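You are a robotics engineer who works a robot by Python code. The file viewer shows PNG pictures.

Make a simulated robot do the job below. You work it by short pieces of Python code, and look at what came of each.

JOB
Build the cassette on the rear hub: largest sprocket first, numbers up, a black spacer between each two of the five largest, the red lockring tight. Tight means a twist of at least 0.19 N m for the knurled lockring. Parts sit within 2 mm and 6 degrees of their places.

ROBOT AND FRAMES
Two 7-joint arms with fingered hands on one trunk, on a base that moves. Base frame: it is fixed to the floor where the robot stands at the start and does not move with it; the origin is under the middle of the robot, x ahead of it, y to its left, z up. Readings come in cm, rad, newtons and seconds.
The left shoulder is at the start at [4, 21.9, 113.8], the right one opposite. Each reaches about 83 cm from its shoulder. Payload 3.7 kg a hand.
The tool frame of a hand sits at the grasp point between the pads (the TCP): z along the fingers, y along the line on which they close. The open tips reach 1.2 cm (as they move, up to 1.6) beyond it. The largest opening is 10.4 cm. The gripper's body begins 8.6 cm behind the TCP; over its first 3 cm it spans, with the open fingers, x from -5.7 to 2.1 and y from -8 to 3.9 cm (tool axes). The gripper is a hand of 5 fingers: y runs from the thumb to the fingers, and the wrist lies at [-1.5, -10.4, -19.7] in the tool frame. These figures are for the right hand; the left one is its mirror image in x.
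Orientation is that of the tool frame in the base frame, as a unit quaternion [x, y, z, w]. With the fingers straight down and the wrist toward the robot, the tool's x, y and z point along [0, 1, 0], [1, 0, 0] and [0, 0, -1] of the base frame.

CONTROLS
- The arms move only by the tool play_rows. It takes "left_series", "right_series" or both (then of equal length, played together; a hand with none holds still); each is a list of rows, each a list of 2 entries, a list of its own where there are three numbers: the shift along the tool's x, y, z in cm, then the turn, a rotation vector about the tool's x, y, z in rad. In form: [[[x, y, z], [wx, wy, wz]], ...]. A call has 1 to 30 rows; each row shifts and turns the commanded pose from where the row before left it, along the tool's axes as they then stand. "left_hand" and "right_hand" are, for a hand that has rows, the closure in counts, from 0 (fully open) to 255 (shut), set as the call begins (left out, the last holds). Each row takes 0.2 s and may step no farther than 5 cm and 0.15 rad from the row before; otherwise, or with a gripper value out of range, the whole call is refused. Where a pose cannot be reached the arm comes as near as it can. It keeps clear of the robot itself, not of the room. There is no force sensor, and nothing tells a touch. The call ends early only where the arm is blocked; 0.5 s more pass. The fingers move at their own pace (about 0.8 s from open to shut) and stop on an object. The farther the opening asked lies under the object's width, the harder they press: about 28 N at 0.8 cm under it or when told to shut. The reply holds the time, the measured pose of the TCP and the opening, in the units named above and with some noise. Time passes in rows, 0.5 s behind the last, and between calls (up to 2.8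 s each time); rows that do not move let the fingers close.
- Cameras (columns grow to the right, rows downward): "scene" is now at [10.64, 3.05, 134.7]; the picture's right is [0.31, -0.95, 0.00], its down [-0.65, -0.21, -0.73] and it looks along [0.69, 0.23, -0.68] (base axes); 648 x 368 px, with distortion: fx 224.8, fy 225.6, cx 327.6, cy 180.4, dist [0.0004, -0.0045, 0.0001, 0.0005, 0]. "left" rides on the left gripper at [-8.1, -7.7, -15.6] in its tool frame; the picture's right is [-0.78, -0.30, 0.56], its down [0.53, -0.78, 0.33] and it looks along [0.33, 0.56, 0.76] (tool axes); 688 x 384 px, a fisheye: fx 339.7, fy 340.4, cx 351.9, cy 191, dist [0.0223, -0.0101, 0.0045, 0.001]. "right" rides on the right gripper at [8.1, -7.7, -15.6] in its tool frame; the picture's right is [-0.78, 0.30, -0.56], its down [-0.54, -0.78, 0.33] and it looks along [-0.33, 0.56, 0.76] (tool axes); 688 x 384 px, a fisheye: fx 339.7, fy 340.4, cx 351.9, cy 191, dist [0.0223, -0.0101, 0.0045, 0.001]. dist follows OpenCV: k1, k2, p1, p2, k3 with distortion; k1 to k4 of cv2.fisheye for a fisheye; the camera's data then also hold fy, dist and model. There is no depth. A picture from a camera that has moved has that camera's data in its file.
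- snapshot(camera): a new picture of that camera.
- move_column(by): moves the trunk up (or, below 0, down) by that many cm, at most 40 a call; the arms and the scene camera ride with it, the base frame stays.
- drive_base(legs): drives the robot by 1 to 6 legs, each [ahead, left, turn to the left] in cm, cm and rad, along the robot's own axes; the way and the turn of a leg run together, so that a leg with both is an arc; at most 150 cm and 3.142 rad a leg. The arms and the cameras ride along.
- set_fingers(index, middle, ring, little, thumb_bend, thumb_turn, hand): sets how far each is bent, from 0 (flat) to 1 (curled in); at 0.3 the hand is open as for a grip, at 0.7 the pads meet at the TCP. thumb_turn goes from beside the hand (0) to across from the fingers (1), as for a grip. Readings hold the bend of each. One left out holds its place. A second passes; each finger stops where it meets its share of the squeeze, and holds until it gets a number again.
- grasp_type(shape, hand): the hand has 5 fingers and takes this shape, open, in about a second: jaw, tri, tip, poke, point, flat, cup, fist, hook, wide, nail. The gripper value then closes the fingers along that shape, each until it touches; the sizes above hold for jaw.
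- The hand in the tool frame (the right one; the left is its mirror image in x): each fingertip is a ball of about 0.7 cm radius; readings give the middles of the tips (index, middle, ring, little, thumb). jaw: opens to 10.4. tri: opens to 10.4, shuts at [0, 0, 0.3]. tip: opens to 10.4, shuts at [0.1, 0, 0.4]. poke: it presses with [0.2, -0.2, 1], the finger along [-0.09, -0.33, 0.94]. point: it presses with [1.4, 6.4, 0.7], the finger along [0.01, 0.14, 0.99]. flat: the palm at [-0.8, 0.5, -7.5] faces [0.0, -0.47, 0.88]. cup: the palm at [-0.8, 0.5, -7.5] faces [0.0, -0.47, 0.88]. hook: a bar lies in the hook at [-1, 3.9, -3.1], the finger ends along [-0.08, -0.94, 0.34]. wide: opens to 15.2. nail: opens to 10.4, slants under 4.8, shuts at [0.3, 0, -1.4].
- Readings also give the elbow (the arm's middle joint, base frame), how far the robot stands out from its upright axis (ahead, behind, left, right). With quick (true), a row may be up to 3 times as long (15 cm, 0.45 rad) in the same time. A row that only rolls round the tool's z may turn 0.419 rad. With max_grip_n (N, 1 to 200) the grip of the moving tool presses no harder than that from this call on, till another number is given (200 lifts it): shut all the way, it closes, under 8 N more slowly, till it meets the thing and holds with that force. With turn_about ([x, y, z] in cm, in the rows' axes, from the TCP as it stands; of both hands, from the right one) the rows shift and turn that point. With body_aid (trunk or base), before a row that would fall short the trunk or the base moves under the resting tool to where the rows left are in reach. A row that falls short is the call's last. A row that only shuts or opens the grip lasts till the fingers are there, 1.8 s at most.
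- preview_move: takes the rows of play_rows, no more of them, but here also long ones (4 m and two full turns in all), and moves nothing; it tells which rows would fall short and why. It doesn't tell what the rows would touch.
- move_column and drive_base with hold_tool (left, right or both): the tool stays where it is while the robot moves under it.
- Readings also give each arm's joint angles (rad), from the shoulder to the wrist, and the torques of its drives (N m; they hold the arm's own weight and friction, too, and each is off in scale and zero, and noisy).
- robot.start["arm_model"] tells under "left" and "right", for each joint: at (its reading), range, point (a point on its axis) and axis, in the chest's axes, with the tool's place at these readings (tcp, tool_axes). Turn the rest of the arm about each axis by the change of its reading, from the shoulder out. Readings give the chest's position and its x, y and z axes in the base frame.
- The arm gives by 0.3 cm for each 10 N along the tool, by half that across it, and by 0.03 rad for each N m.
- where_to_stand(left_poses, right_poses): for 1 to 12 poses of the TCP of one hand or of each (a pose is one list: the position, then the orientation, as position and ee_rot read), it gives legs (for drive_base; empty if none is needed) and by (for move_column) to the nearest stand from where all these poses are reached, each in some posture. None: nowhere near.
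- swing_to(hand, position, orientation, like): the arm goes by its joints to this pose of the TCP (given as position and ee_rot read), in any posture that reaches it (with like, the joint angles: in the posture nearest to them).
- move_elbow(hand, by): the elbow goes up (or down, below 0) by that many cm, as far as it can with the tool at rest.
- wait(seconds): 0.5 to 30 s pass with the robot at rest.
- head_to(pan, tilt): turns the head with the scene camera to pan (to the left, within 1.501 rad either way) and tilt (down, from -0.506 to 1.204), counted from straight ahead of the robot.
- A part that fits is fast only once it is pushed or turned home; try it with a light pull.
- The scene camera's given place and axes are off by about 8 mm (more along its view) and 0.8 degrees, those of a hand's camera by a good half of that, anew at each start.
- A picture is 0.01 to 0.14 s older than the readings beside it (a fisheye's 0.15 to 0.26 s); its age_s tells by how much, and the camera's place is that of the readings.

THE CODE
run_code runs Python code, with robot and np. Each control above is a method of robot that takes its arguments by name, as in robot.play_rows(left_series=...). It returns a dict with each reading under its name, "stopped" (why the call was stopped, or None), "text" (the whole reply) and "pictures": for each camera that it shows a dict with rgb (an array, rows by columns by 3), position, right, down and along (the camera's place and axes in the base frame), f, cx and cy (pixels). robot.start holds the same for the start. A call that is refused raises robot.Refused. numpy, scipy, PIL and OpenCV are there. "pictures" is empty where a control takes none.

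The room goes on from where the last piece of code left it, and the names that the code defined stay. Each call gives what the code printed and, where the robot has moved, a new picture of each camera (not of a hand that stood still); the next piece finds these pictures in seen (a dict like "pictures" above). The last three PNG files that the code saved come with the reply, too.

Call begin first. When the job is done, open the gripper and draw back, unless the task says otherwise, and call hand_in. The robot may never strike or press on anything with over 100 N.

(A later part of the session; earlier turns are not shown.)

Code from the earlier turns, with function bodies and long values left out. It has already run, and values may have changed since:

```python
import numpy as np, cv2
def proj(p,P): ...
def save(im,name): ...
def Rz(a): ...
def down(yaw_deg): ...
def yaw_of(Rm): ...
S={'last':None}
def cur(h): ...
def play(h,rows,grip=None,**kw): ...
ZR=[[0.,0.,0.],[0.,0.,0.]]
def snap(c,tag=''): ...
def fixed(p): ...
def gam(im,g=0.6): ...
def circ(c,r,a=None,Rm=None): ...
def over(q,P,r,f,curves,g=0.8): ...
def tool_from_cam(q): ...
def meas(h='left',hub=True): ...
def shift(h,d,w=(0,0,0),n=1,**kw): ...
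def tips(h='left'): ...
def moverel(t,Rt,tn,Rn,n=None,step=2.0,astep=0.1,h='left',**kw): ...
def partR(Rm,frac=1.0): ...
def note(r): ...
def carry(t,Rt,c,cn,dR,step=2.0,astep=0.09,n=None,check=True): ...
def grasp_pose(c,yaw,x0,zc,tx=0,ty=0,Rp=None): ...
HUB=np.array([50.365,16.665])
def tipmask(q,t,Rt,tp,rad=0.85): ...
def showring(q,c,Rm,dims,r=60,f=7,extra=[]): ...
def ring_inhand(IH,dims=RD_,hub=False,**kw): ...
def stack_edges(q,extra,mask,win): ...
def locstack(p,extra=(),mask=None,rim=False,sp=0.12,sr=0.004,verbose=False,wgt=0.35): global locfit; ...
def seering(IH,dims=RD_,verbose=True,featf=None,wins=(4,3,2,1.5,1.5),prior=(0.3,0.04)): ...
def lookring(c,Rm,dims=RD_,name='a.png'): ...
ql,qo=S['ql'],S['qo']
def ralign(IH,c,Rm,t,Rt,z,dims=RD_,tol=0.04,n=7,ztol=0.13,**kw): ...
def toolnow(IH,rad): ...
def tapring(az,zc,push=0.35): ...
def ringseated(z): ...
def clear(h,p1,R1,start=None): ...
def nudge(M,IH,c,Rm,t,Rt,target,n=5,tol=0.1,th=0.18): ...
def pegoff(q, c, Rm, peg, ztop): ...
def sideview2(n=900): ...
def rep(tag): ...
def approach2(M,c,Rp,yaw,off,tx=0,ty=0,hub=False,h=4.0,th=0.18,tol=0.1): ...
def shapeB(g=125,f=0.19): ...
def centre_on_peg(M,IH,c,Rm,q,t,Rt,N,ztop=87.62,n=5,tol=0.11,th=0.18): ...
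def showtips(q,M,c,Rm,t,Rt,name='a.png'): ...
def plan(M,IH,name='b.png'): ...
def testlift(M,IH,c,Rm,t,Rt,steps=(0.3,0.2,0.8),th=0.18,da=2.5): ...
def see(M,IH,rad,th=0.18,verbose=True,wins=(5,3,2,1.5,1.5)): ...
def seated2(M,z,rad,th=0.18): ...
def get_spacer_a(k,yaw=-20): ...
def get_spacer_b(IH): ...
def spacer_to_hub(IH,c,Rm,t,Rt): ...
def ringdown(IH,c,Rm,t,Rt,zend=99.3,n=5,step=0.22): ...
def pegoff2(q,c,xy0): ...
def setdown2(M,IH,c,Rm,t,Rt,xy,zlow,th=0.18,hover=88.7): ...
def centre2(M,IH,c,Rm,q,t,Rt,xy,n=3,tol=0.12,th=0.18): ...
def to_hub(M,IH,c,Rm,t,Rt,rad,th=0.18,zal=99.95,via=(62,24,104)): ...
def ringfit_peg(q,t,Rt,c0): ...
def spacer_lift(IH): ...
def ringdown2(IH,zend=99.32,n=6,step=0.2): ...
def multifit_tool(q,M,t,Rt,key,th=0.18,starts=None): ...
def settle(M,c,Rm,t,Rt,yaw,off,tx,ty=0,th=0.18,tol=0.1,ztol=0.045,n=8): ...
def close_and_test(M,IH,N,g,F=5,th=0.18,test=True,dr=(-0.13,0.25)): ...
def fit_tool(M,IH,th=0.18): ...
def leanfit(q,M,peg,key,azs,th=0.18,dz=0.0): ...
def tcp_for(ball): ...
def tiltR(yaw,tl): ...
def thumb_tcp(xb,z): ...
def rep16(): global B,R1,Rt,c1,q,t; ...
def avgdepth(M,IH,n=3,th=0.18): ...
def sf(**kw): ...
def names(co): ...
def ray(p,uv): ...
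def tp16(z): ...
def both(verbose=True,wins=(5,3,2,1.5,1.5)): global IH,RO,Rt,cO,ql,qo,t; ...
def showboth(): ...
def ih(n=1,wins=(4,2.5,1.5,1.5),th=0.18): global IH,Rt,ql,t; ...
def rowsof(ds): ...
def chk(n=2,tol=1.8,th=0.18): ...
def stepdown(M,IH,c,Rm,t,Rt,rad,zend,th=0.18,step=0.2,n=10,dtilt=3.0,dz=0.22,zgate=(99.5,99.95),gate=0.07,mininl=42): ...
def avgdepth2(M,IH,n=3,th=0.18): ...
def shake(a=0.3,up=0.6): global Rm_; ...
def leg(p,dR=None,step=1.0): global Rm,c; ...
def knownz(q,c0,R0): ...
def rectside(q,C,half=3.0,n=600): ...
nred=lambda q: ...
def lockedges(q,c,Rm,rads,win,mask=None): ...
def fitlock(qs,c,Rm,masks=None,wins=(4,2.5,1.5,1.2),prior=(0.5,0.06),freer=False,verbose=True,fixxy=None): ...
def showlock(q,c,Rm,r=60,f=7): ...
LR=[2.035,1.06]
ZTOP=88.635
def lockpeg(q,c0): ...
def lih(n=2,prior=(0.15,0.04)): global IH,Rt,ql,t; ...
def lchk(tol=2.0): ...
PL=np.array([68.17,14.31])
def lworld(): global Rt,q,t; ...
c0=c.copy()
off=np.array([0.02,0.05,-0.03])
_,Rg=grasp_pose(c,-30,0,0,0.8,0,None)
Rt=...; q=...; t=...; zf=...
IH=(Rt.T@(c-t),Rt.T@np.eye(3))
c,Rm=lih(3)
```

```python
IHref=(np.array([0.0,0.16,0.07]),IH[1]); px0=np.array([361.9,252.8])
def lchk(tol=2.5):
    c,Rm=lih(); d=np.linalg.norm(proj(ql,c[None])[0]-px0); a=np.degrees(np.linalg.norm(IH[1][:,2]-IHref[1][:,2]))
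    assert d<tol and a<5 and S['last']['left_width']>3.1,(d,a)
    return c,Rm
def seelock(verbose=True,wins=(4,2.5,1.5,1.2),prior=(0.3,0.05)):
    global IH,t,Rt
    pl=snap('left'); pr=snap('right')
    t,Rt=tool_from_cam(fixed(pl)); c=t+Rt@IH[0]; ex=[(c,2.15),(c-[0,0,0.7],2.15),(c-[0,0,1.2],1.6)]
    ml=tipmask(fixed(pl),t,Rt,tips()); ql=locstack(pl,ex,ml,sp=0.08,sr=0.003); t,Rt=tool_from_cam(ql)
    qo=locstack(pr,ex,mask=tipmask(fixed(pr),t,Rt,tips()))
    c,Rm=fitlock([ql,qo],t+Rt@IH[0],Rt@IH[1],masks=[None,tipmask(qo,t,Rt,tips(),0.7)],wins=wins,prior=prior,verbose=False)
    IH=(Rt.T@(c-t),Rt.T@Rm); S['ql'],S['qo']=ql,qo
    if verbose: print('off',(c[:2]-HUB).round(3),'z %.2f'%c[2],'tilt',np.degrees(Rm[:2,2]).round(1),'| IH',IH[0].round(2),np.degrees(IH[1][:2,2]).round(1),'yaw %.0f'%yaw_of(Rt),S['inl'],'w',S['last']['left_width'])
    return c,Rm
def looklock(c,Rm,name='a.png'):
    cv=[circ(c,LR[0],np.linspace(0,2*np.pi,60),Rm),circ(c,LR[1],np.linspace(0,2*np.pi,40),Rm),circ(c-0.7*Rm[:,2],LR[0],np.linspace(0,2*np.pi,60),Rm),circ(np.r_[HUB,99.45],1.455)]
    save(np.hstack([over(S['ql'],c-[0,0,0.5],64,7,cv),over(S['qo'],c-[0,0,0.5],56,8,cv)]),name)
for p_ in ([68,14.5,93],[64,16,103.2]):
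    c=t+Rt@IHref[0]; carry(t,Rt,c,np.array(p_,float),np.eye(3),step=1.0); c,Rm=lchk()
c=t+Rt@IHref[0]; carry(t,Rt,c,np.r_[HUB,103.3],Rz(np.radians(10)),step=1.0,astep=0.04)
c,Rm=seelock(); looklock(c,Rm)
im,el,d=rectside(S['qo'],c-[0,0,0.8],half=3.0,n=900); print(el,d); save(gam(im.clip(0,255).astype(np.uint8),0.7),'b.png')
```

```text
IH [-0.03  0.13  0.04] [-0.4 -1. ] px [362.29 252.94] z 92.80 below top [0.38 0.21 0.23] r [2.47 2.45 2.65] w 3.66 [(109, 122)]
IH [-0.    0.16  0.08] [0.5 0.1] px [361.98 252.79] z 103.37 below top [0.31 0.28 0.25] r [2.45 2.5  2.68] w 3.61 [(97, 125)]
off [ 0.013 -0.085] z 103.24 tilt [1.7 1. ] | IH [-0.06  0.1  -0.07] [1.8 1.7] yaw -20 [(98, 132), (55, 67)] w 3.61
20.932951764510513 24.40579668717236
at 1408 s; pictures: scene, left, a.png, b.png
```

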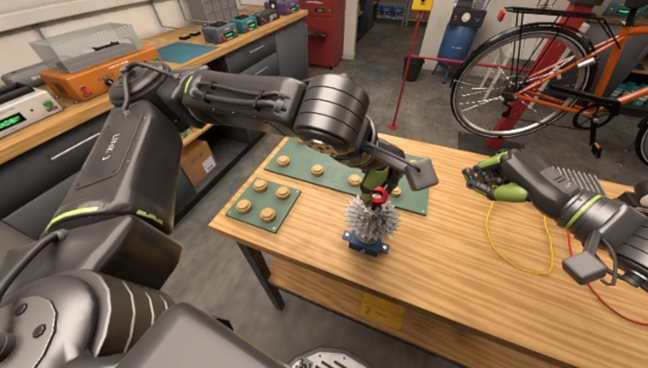

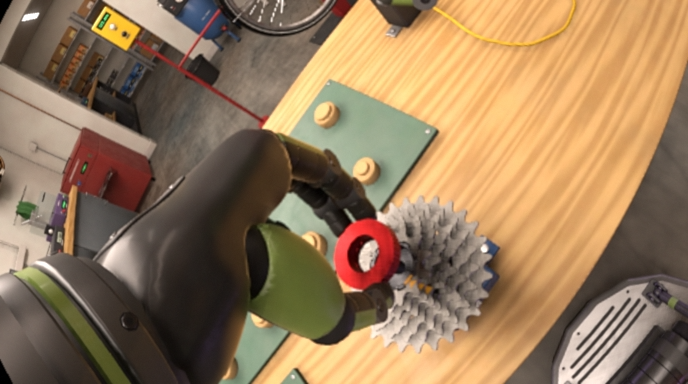

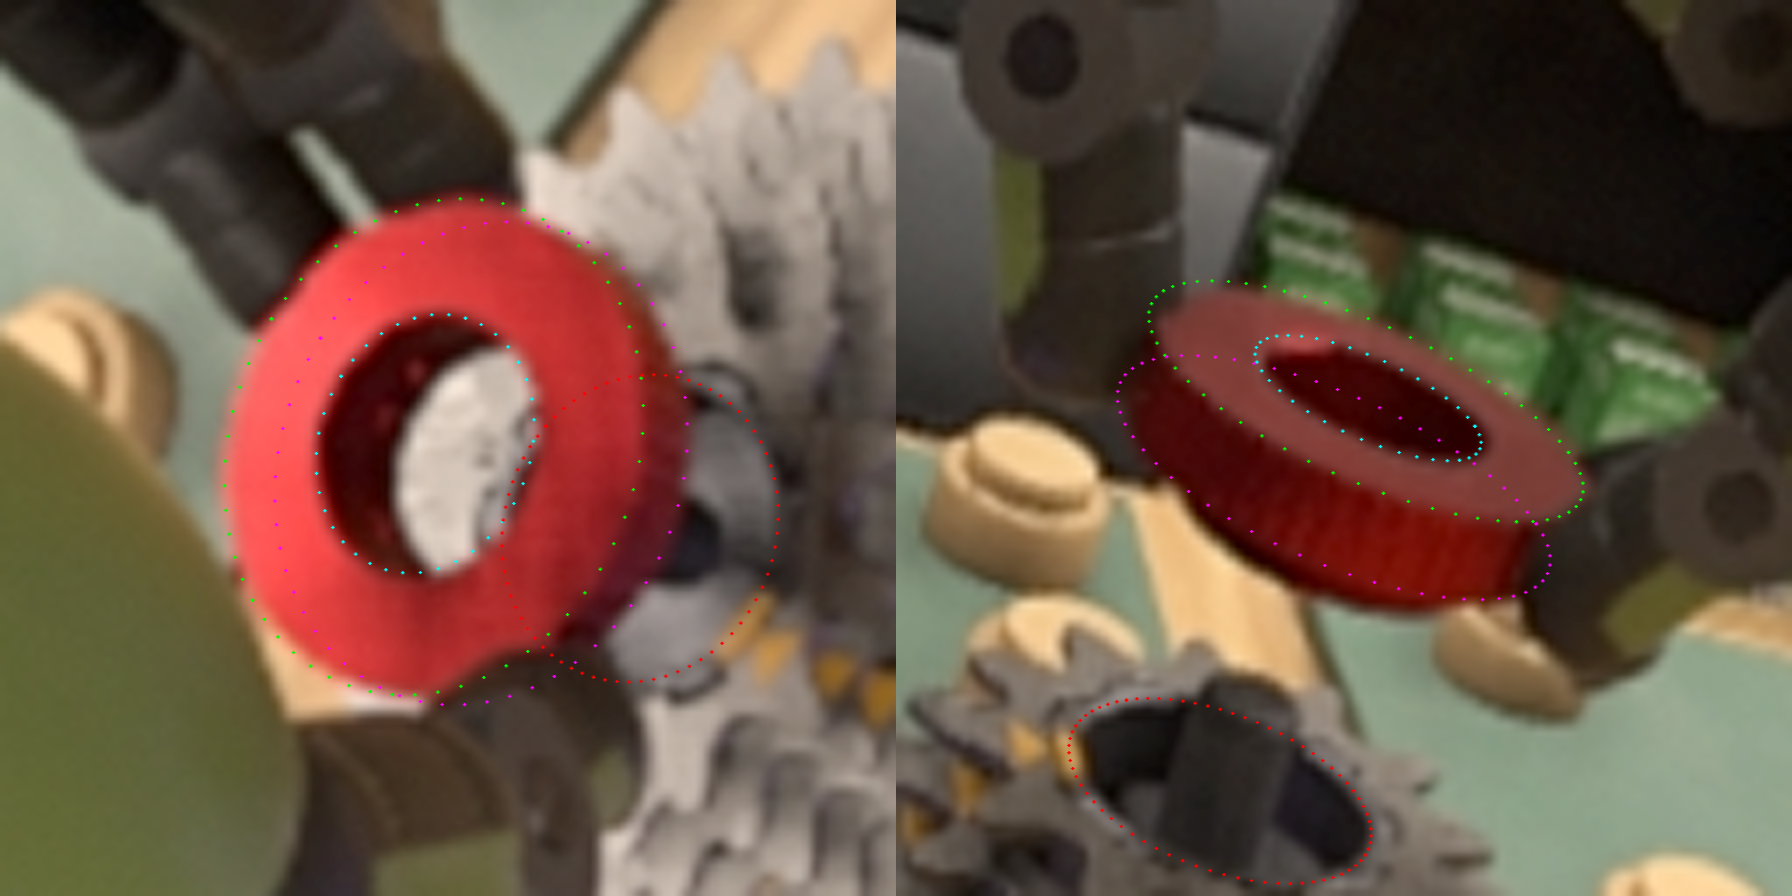

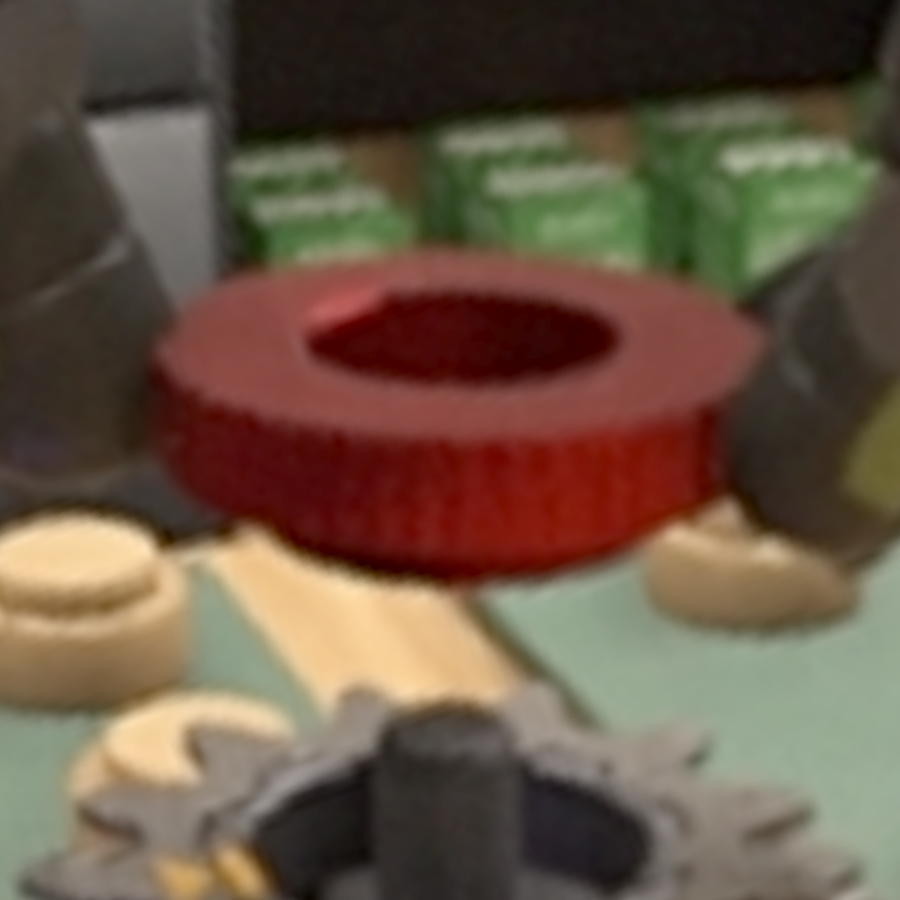

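```python
def lalign(c,Rm,z,tol=0.04,n=8,ztol=0.12):
    for i in range(n):
        if np.linalg.norm(c[:2]-HUB)<tol and abs(c[2]-z)<ztol and np.linalg.norm(Rm[:2,2])<0.03: print('aligned'); break
        dR=partR(Rm) if np.linalg.norm(Rm[:2,2])>0.025 else np.eye(3)
        carry(t,Rt,c,np.r_[c[:2]+(HUB-c[:2])*0.85,c[2]+(z-c[2])*0.9],dR,step=0.5,astep=0.04); c,Rm=seelock()
    return c,Rm
carry(t,Rt,c,np.r_[HUB,102.0],np.eye(3),step=0.5); c,Rm=seelock()
carry(t,Rt,c,np.r_[HUB,101.3],np.eye(3),step=0.5); c,Rm=seelock()
c,Rm=lalign(c,Rm,101.0); looklock(c,Rm)
im,el,d=rectside(S['qo'],c-[0,0,0.8],half=3.0,n=900); save(gam(im.clip(0,255).astype(np.uint8),0.7),'b.png')
```

```text
off [-0.03   0.014] z 102.16 tilt [1.4 1.6] | IH [-0.06  0.11 -0.05] [2.1 1.2] yaw -20 [(102, 132), (69, 85)] w 3.61
off [0.004 0.044] z 101.38 tilt [1.  1.4] | IH [-0.05  0.11 -0.02] [1.8 0.8] yaw -20 [(107, 133), (66, 77)] w 3.61
off [-0.042 -0.086] z 101.13 tilt [0.6 2. ] | IH [-0.08  0.08 -0.08] [3.3 0.8] yaw -20 [(119, 133), (58, 89)] w 3.61
off [ 0.005 -0.032] z 100.79 tilt [-0.3  0.6] | IH [-0.05  0.11  0.  ] [4.3 0.2] yaw -20 [(112, 132), (64, 86)] w 3.58
off [ 0.014 -0.012] z 100.78 tilt [-0.1  0.6] | IH [-0.04  0.12  0.05] [4.3 0.4] yaw -20 [(120, 133), (67, 88)] w 3.6
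off [0.016 0.079] z 101.01 tilt [-0.5  1.4] | IH [-0.13  0.14  0.13] [ 5.  -0.1] yaw -20 [(112, 125), (55, 91)] w 3.59
off [-0.031 -0.131] z 100.98 tilt [ 0.3 -0.2] | IH [-0.1   0.16  0.18] [ 4.7 -0.1] yaw -20 [(111, 125), (60, 87)] w 3.59
off [-0.009 -0.053] z 100.99 tilt [ 0.3 -0.1] | IH [-0.12  0.15  0.15] [4.9 0. ] yaw -20 [(108, 126), (54, 89)] w 3.52
off [-0.077 -0.058] z 100.98 tilt [ 0.2 -0.5] | IH [-0.19  0.11  0.14] [4.4 0. ] yaw -20 [(109, 128), (59, 86)] w 3.53
off [-0.016 -0.006] z 100.96 tilt [-1.9 -2.4] | IH [-0.14  0.15  0.17] [ 1.9 -1.3] yaw -20 [(101, 119), (59, 92)] w 3.67
at 1415 s; pictures: scene, left, a.png, b.png
```

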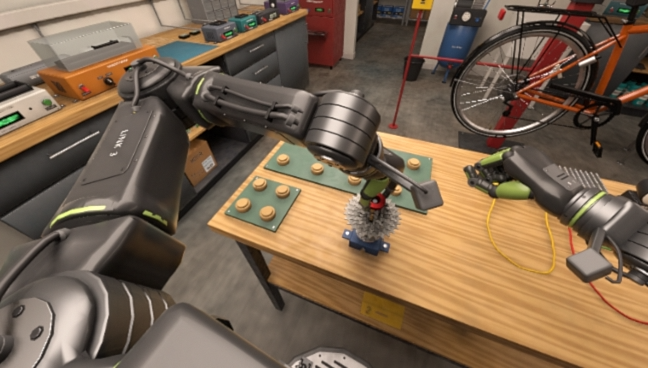

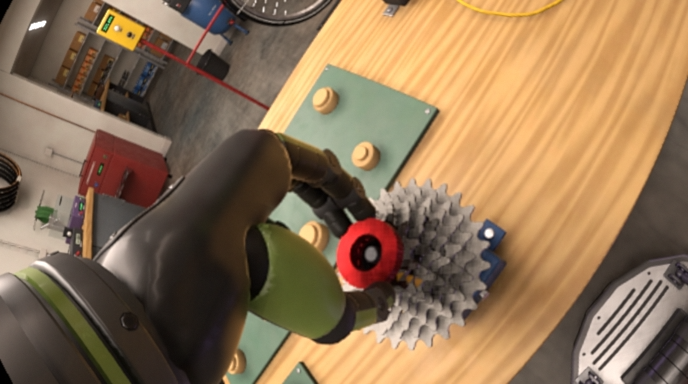

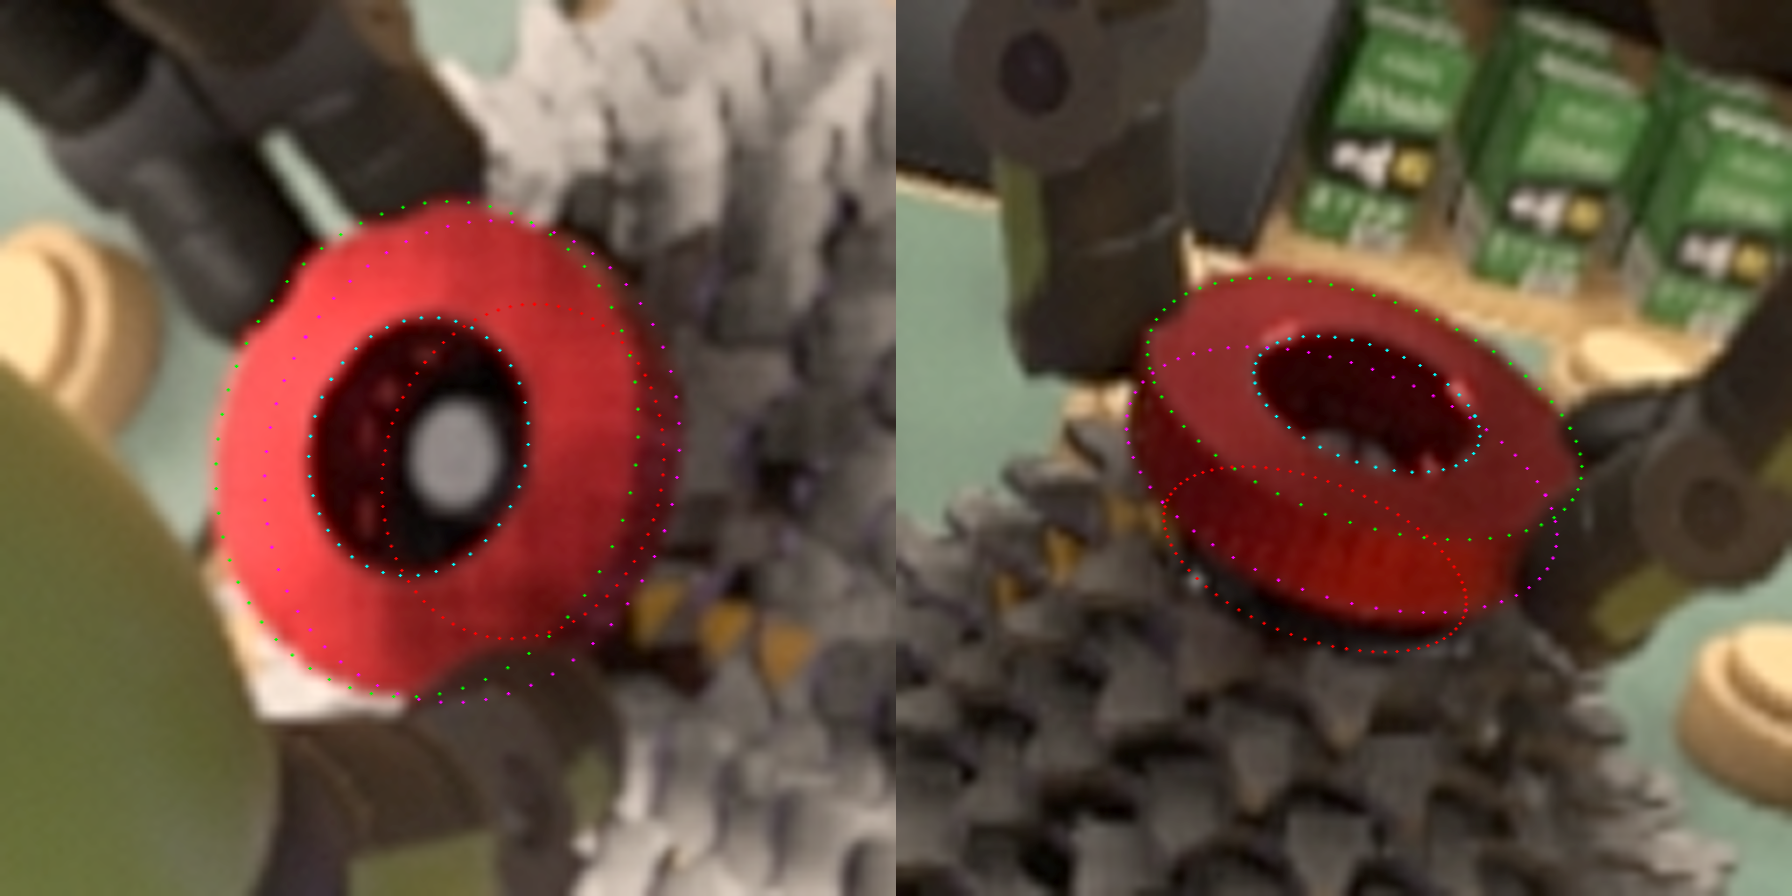

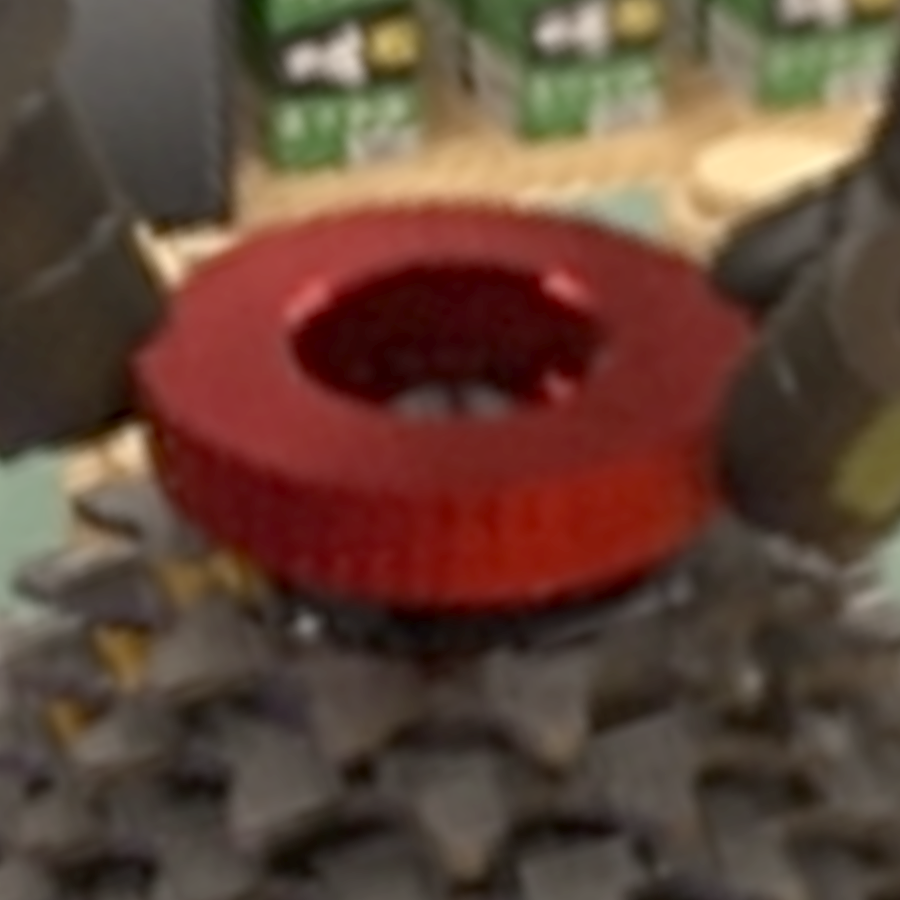

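```python
c,Rm=seelock()
print('hand tilt',np.degrees(-Rt[:2,2]).round(1))
carry(t,Rt,c,np.r_[HUB,c[2]],partR(Rm),n=2); c,Rm=seelock()
IH0=IH
for i in range(9):
    e=HUB-c[:2]; d=np.linalg.norm(e); s=0.15 if (d<0.07 or c[2]>100.95) else 0.02
    carry(t,Rt,c,np.r_[c[:2]+e*0.8*(d>0.025),c[2]-s],np.eye(3),n=1); c,Rm=seelock()
    if IH[0][2]<IH0[0][2]-0.13 or c[2]<100.4: break
print('hand tilt',np.degrees(-Rt[:2,2]).round(1),tips()[[0,1,4]].round(2).tolist())
looklock(c,Rm)
```

```text
off [-0.022 -0.01 ] z 100.97 tilt [-1.9 -2.3] | IH [-0.14  0.15  0.16] [ 1.9 -1.3] yaw -20 [(101, 120), (60, 91)] w 3.67
hand tilt [-1.3 -4.6]
off [0.051 0.106] z 100.98 tilt [-0.8 -0.8] | IH [-0.14  0.15  0.17] [ 1.4 -1.2] yaw -20 [(106, 121), (61, 89)] w 3.67
off [-0.029 -0.046] z 100.89 tilt [1.9 0.9] | IH [-0.23  0.12  0.1 ] [3.6 0.5] yaw -20 [(109, 127), (43, 85)] w 3.44
off [-0.018 -0.005] z 100.80 tilt [1.1 0.7] | IH [-0.17  0.14  0.16] [ 3.2 -0.2] yaw -20 [(110, 128), (61, 84)] w 3.37
off [0.017 0.016] z 100.78 tilt [0.2 0.8] | IH [-0.18  0.1   0.07] [ 3. -1.] yaw -20 [(110, 130), (61, 84)] w 3.55
off [ 0.034 -0.028] z 100.76 tilt [-0.2  1.1] | IH [-0.29  0.1  -0.08] [ 3.  -1.4] yaw -20 [(111, 122), (47, 77)] w 3.44
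hand tilt [ 0.1 -2.3] [[-0.83, 2.22, 0.33], [0.77, 2.2, 0.35], [-0.07, -2.25, 0.28]]
at 1417 s; pictures: scene, left, a.png
```

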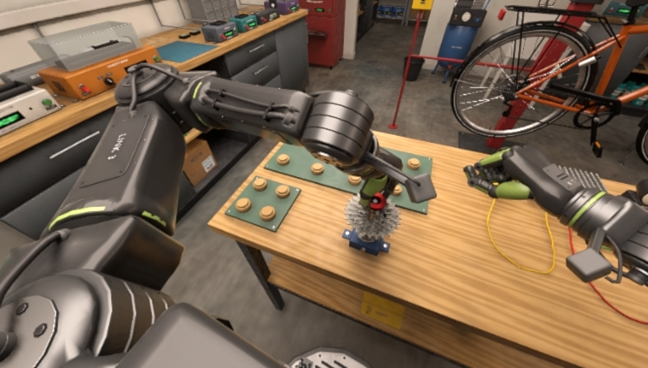

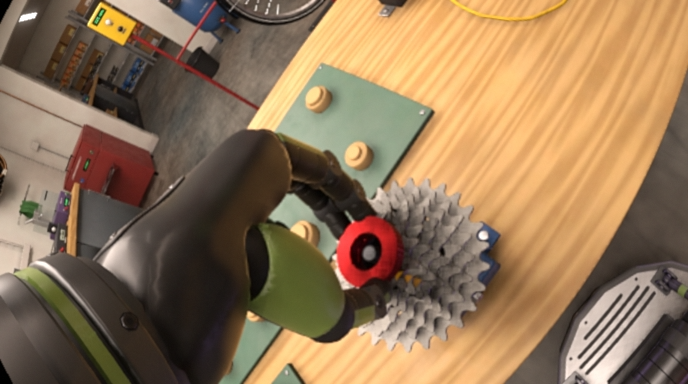

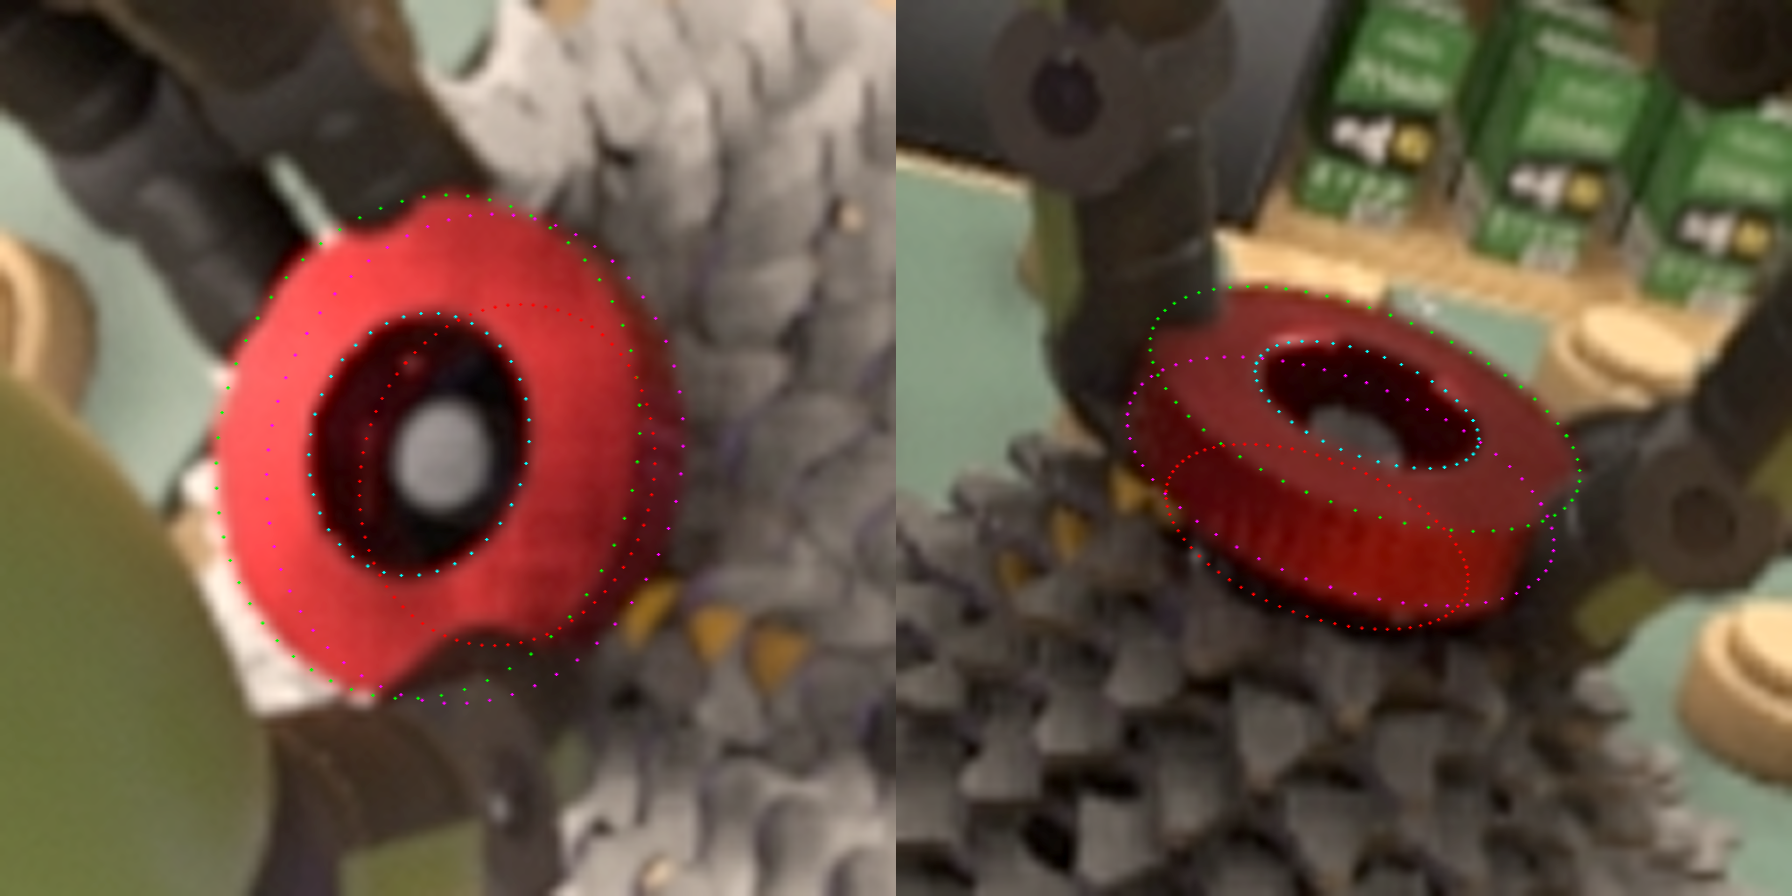

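```python
IHt=np.array([-0.12,0.12,0.0])
def turnstep(c,Rm,deg,dz=0.0,n=3,iht=None,gain=0.7):
    iht=IHt if iht is None else iht
    g_=t+Rt@iht; tgt=np.r_[HUB,c[2]+dz]; gn=g_+(tgt-g_)*gain
    carry(t,Rt,g_,gn,Rz(np.radians(deg)),n=n,check=False); return seelock()
for i in range(6):
    c,Rm=turnstep(c,Rm,-15,dz=-0.02)
    if np.linalg.norm(c[:2]-HUB)>0.2 or np.linalg.norm(Rm[:2,2])>0.08: break
print('hand tilt',np.degrees(-Rt[:2,2]).round(1),tips()[[0,1,4]].round(2).tolist())
looklock(c,Rm)
```

```text
off [-0.018 -0.015] z 100.79 tilt [0.8 0.1] | IH [-0.27  0.08 -0.08] [2.4 0.2] yaw -35 [(94, 108), (60, 70)] w 2.84
off [-0.021  0.015] z 100.77 tilt [ 1.3 -0. ] | IH [-0.12 -0.02 -0.08] [2.6 0.1] yaw -50 [(57, 72), (49, 62)] w 2.44
off [0.009 0.009] z 100.76 tilt [1.1 0. ] | IH [-0.09  0.03 -0.04] [ 2.8 -0.4] yaw -64 [(38, 60), (35, 41)] w 2.62
off [ 0.083 -0.06 ] z 100.66 tilt [3.4 1.3] | IH [-0.03  0.12  0.06] [ 4.9 -1.2] yaw -79 [(41, 61), (21, 24)] w 2.55
off [ 0.04  -0.018] z 100.69 tilt [ 3.7 -4.1] | IH [0.02 0.13 0.01] [5.5 3.3] yaw -95 [(37, 52), (16, 20)] w 2.63
hand tilt [-1.5 -0.4] [[-1.04, 2.07, 0.4], [0.85, 2.24, 0.5], [0.1, -2.14, 0.27]]
at 1427 s; pictures: scene, left, a.png
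```

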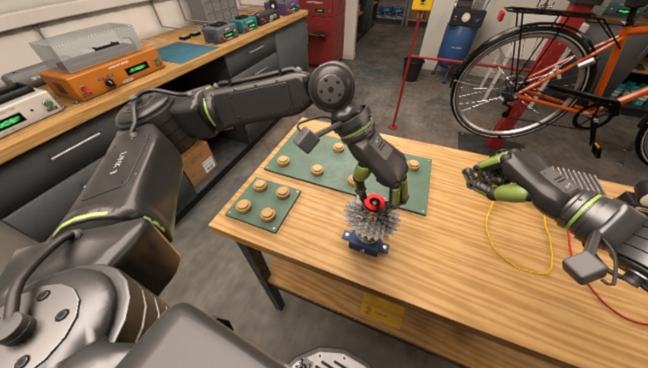

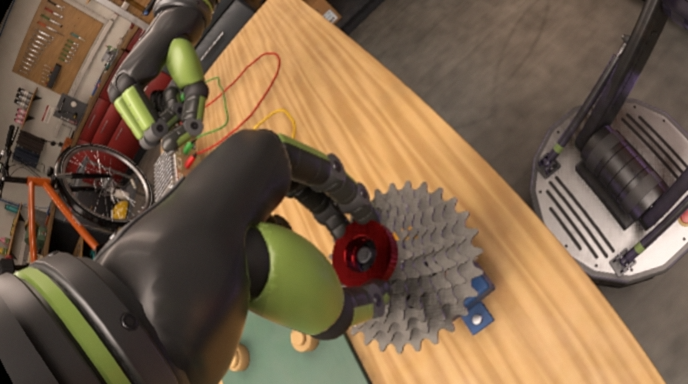

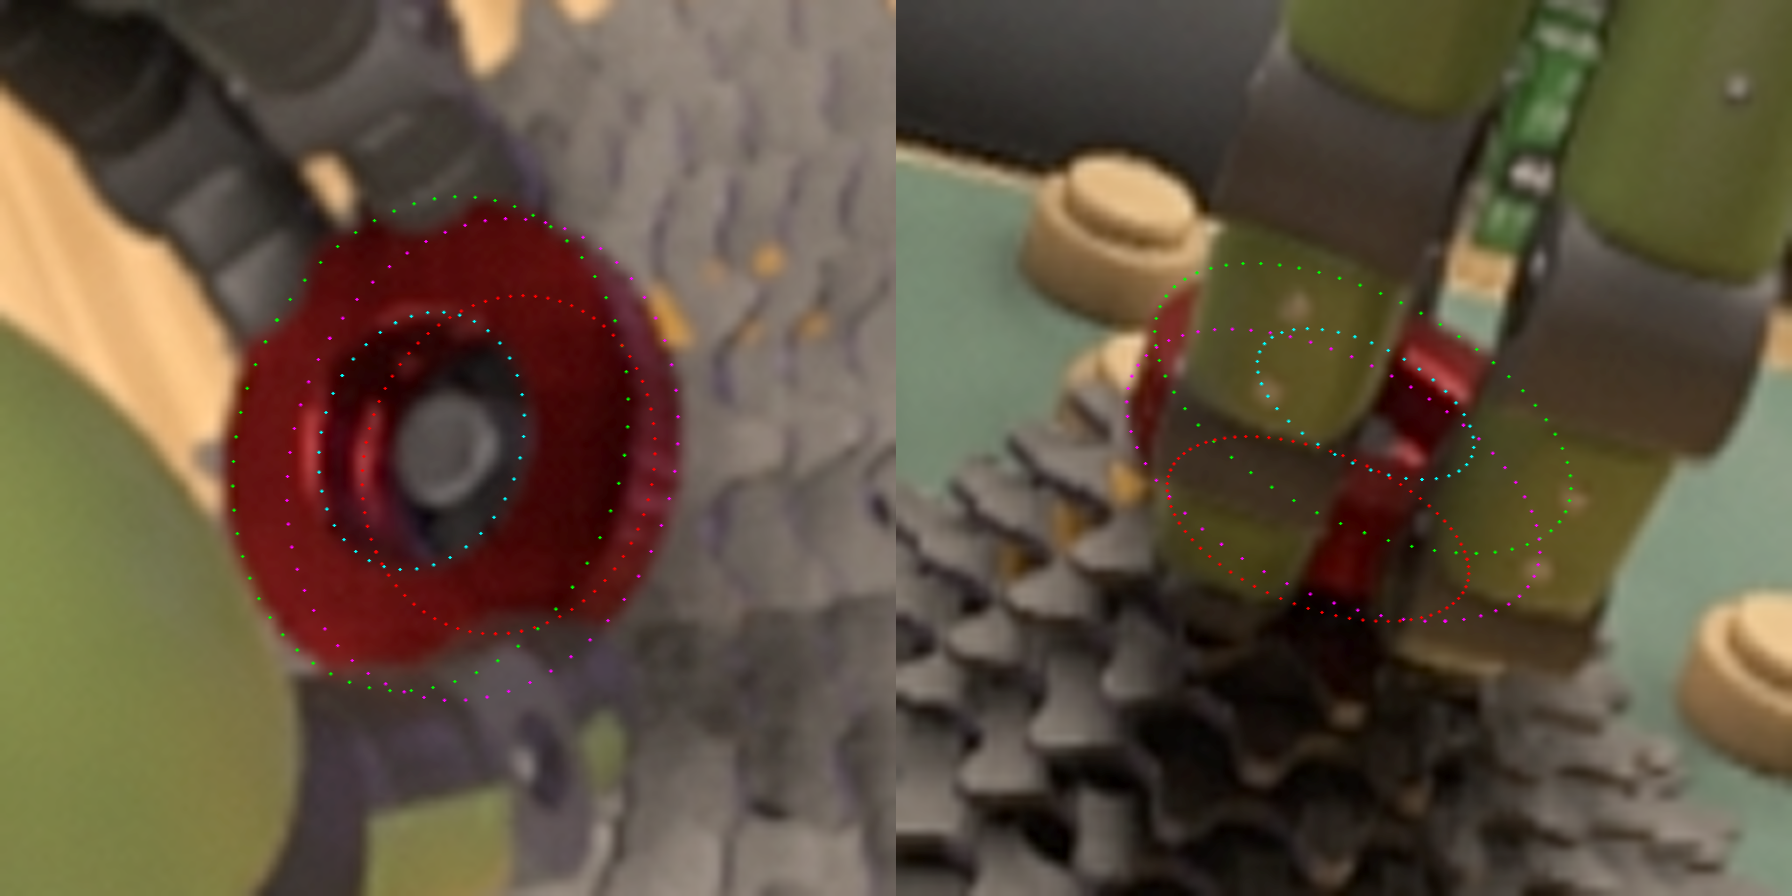

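```python
print(S['last']['left_bend'])
play('left',[ZR]*5,125,max_grip_n=20)
shift('left',[0,0,1.8],n=2)
(t,Rt)=cur('left'); moverel(t,Rt,np.r_[HUB,104.5],down(-5),step=1.5,astep=0.14)
def lockalone(z0,n=2):
    global t,Rt
    out=[]
    for i in range(n):
        pl=snap('left'); pr=snap('right'); c0=np.r_[HUB,z0]; ex=[(c0,2.15),(c0-[0,0,0.8],2.15)]
        t,Rt=tool_from_cam(fixed(pl)); ql=locstack(pl,ex,tipmask(fixed(pl),t,Rt,tips()),sp=0.12,sr=0.003); t,Rt=tool_from_cam(ql)
        mo=tipmask(fixed(pr),t,Rt,tips(),0.75); qo=locstack(pr,ex,mask=mo); S['ql'],S['qo']=ql,qo
        c,Rm=fitlock([ql,qo],c0,np.eye(3),masks=[tipmask(ql,t,Rt,tips(),0.75),mo],prior=(0.4,0.06),verbose=False); out.append(c)
        print('ring off',(c[:2]-HUB).round(3),'z %.3f'%c[2],'tilt',np.degrees(Rm[:2,2]).round(1),S['inl'])
    return np.mean(out,0),Rm
c,Rm=lockalone(100.72); looklock(c,Rm)
im,el,d=rectside(S['qo'],np.r_[HUB,100.0],half=3.0,n=900); save(gam(im.clip(0,255).astype(np.uint8),0.7),'b.png')
```

```text
[0.59, 0.58, 0.96, 0.97, 0.59, 1.0]
ring off [-0.012 -0.028] z 100.771 tilt [1.  0.1] [(108, 122), (81, 104)]
ring off [-0.003 -0.029] z 100.763 tilt [0.7 0.4] [(106, 122), (87, 121)]
at 1435 s; pictures: scene, left, a.png, b.png
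```

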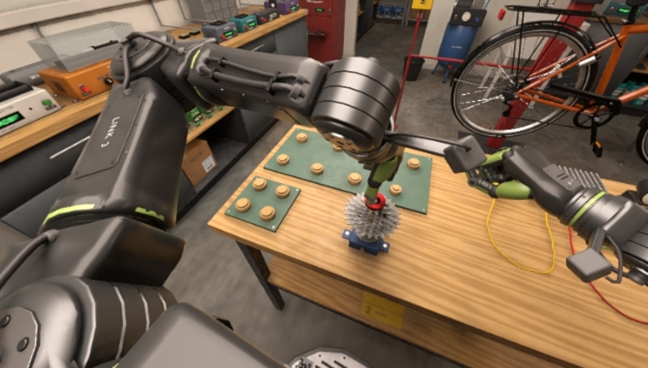

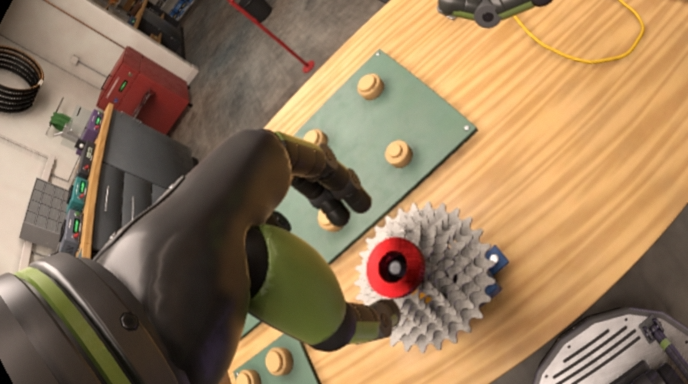

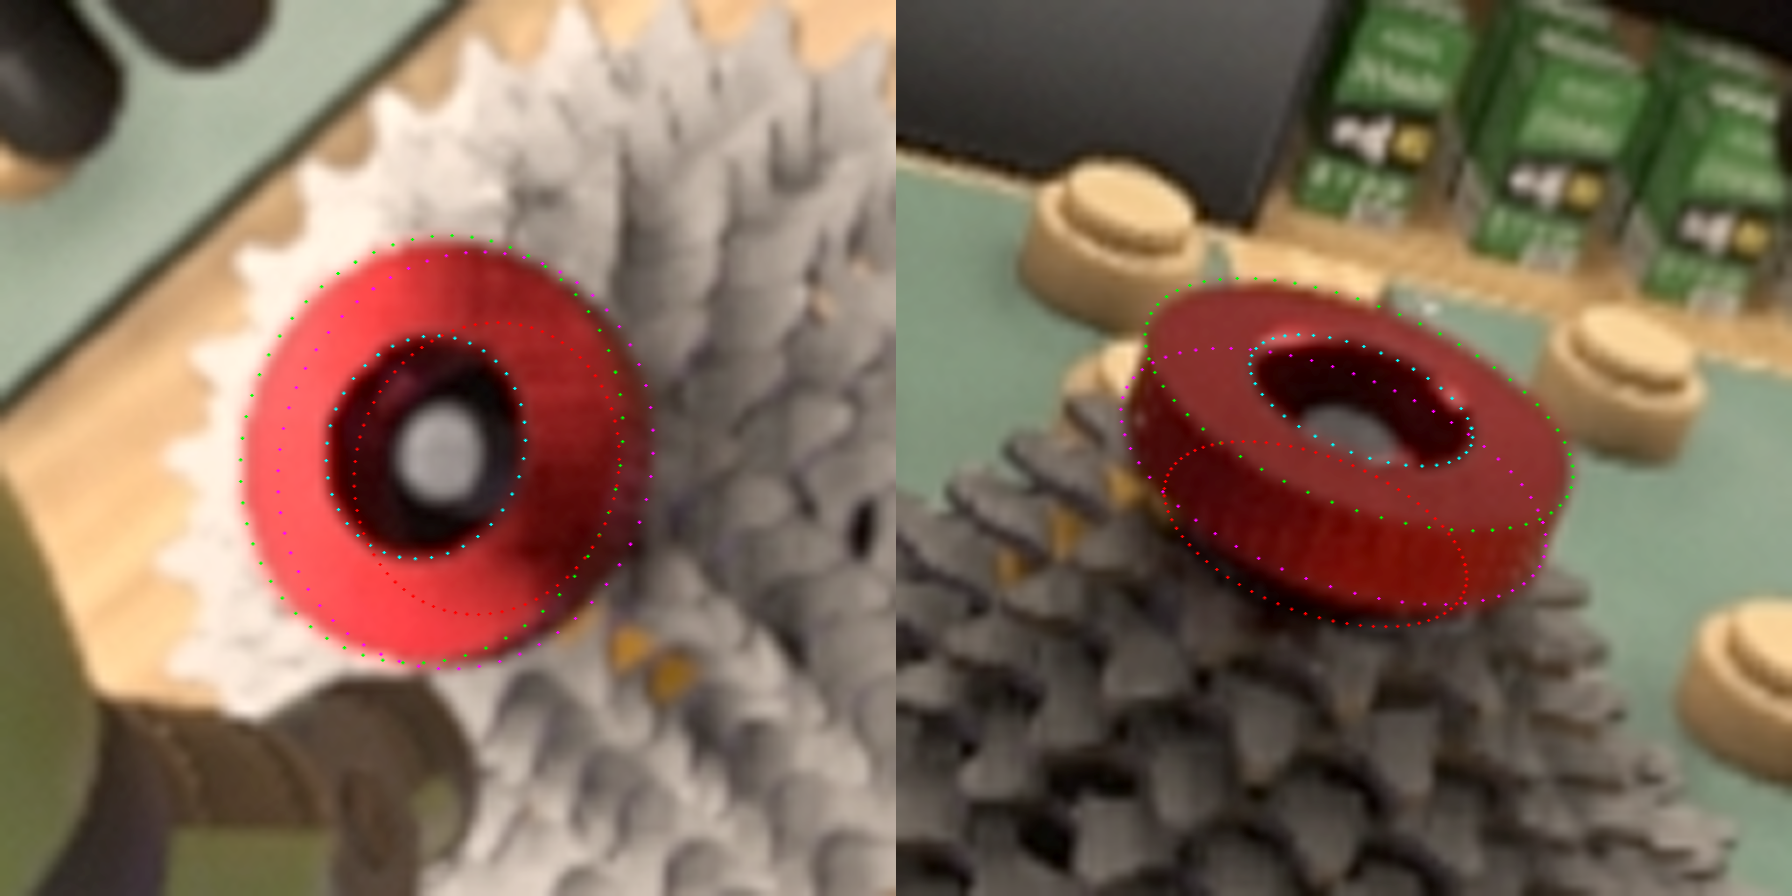

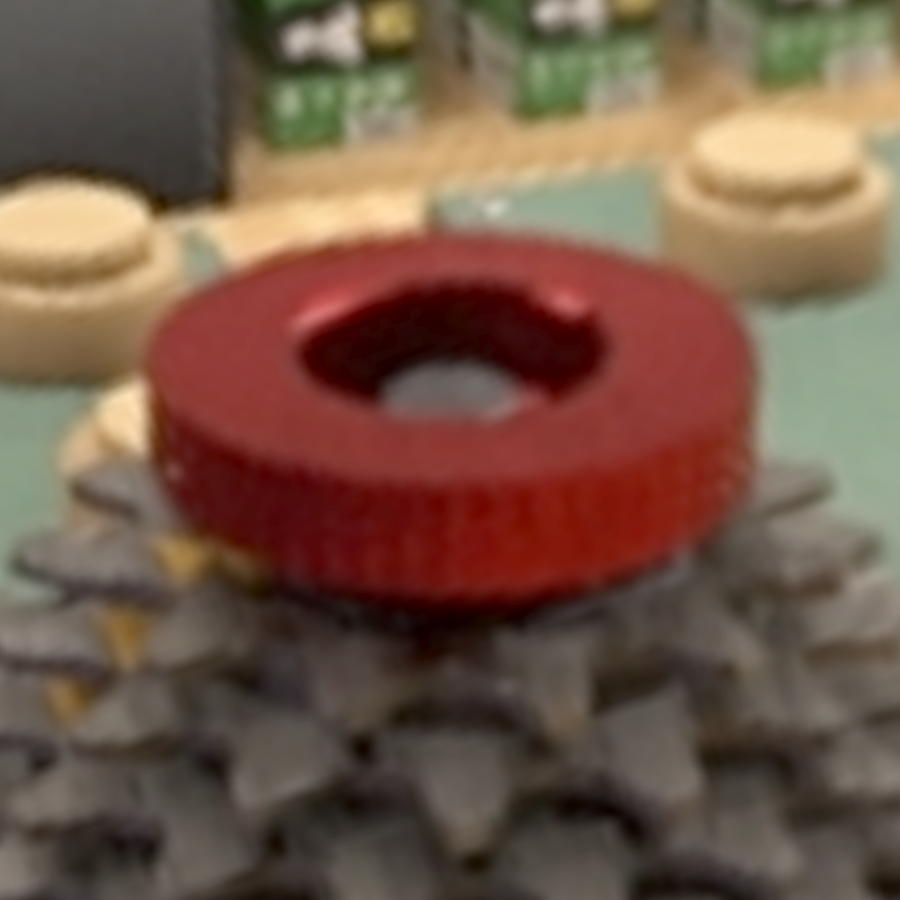

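```python
ZL=100.73
def toolhub():
    global t,Rt
    pl=snap('left'); t,Rt=tool_from_cam(fixed(pl)); c0=np.r_[HUB,ZL]
    ql=locstack(pl,[(c0,2.2),(c0-[0,0,0.8],2.2)],tipmask(fixed(pl),t,Rt,tips()),sp=0.15,sr=0.003); S['ql']=ql; t,Rt=tool_from_cam(ql)
    return Rt.T@(c0-t)
def gotogrip(yaw,off,tx=0.8,n=6,tol=0.11,ztol=0.06):
    c0=np.r_[HUB,ZL]; _,Rg=grasp_pose(c0,yaw,0,0,tx,0,None); tp=c0-Rg@np.array(off)
    r_=toolhub()
    if t[2]>tp[2]+1.5:
        moverel(t,Rt,tp+[0,0,1.4],Rg,step=1.2,astep=0.14); r_=toolhub()
        moverel(t,Rt,tp+[0,0,0.3],Rg,step=0.6); r_=toolhub()
    for i in range(n):
        e=r_-off
        if np.linalg.norm(e[:2])<tol and abs(e[2])<ztol: break
        moverel(t,Rt,t+(tp-t)*0.85,Rg,n=1); r_=toolhub()
    print('ring in hand',r_.round(2),'yaw %.0f'%yaw_of(Rt),'hand tilt',np.degrees(-Rt[:2,2]).round(1),'it',i); return r_
def tipinfo():
    B=t+tips()[[0,1,4]]@Rt.T; print('  tips r',np.linalg.norm(B[:,:2]-HUB,axis=1).round(2),'below top',(ZL-B[:,2]).round(2),'w',S['last']['left_width'],'yaw %.0f'%yaw_of(Rt),'ring in hand',(Rt.T@(np.r_[HUB,ZL]-t)).round(2))
def sidepic():
    pr=snap('right'); c0=np.r_[HUB,ZL]; qo=locstack(pr,[(c0,2.2),(c0-[0,0,0.8],2.2)],mask=tipmask(fixed(pr),t,Rt,tips())); S['qo']=qo
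    im,el,d=rectside(qo,np.r_[HUB,100.3],half=4.0,n=600); return gam(im.clip(0,255).astype(np.uint8),0.6)
gotogrip(20,np.array([0.0,0.1,0.15]))
ims=[]
play('left',[ZR]*10,185,max_grip_n=6); toolhub(); tipinfo(); ims.append(sidepic())
note(robot.wait(seconds=2)); toolhub(); tipinfo(); ims.append(sidepic())
save(np.hstack(ims),'b.png'); looklock(np.r_[HUB,ZL],np.eye(3))
```

```text
ring in hand [0.02 0.16 0.17] yaw 20 hand tilt [-0.8 -0.2] it 2
  tips r [2.52 2.6  2.48] below top [0.21 0.11 0.16] w 3.59 yaw 20 ring in hand [0.02 0.14 0.18]
  tips r [2.52 2.6  2.48] below top [0.21 0.11 0.16] w 3.59 yaw 20 ring in hand [0.02 0.14 0.18]
at 1444 s; pictures: scene, left, b.png, a.png
```

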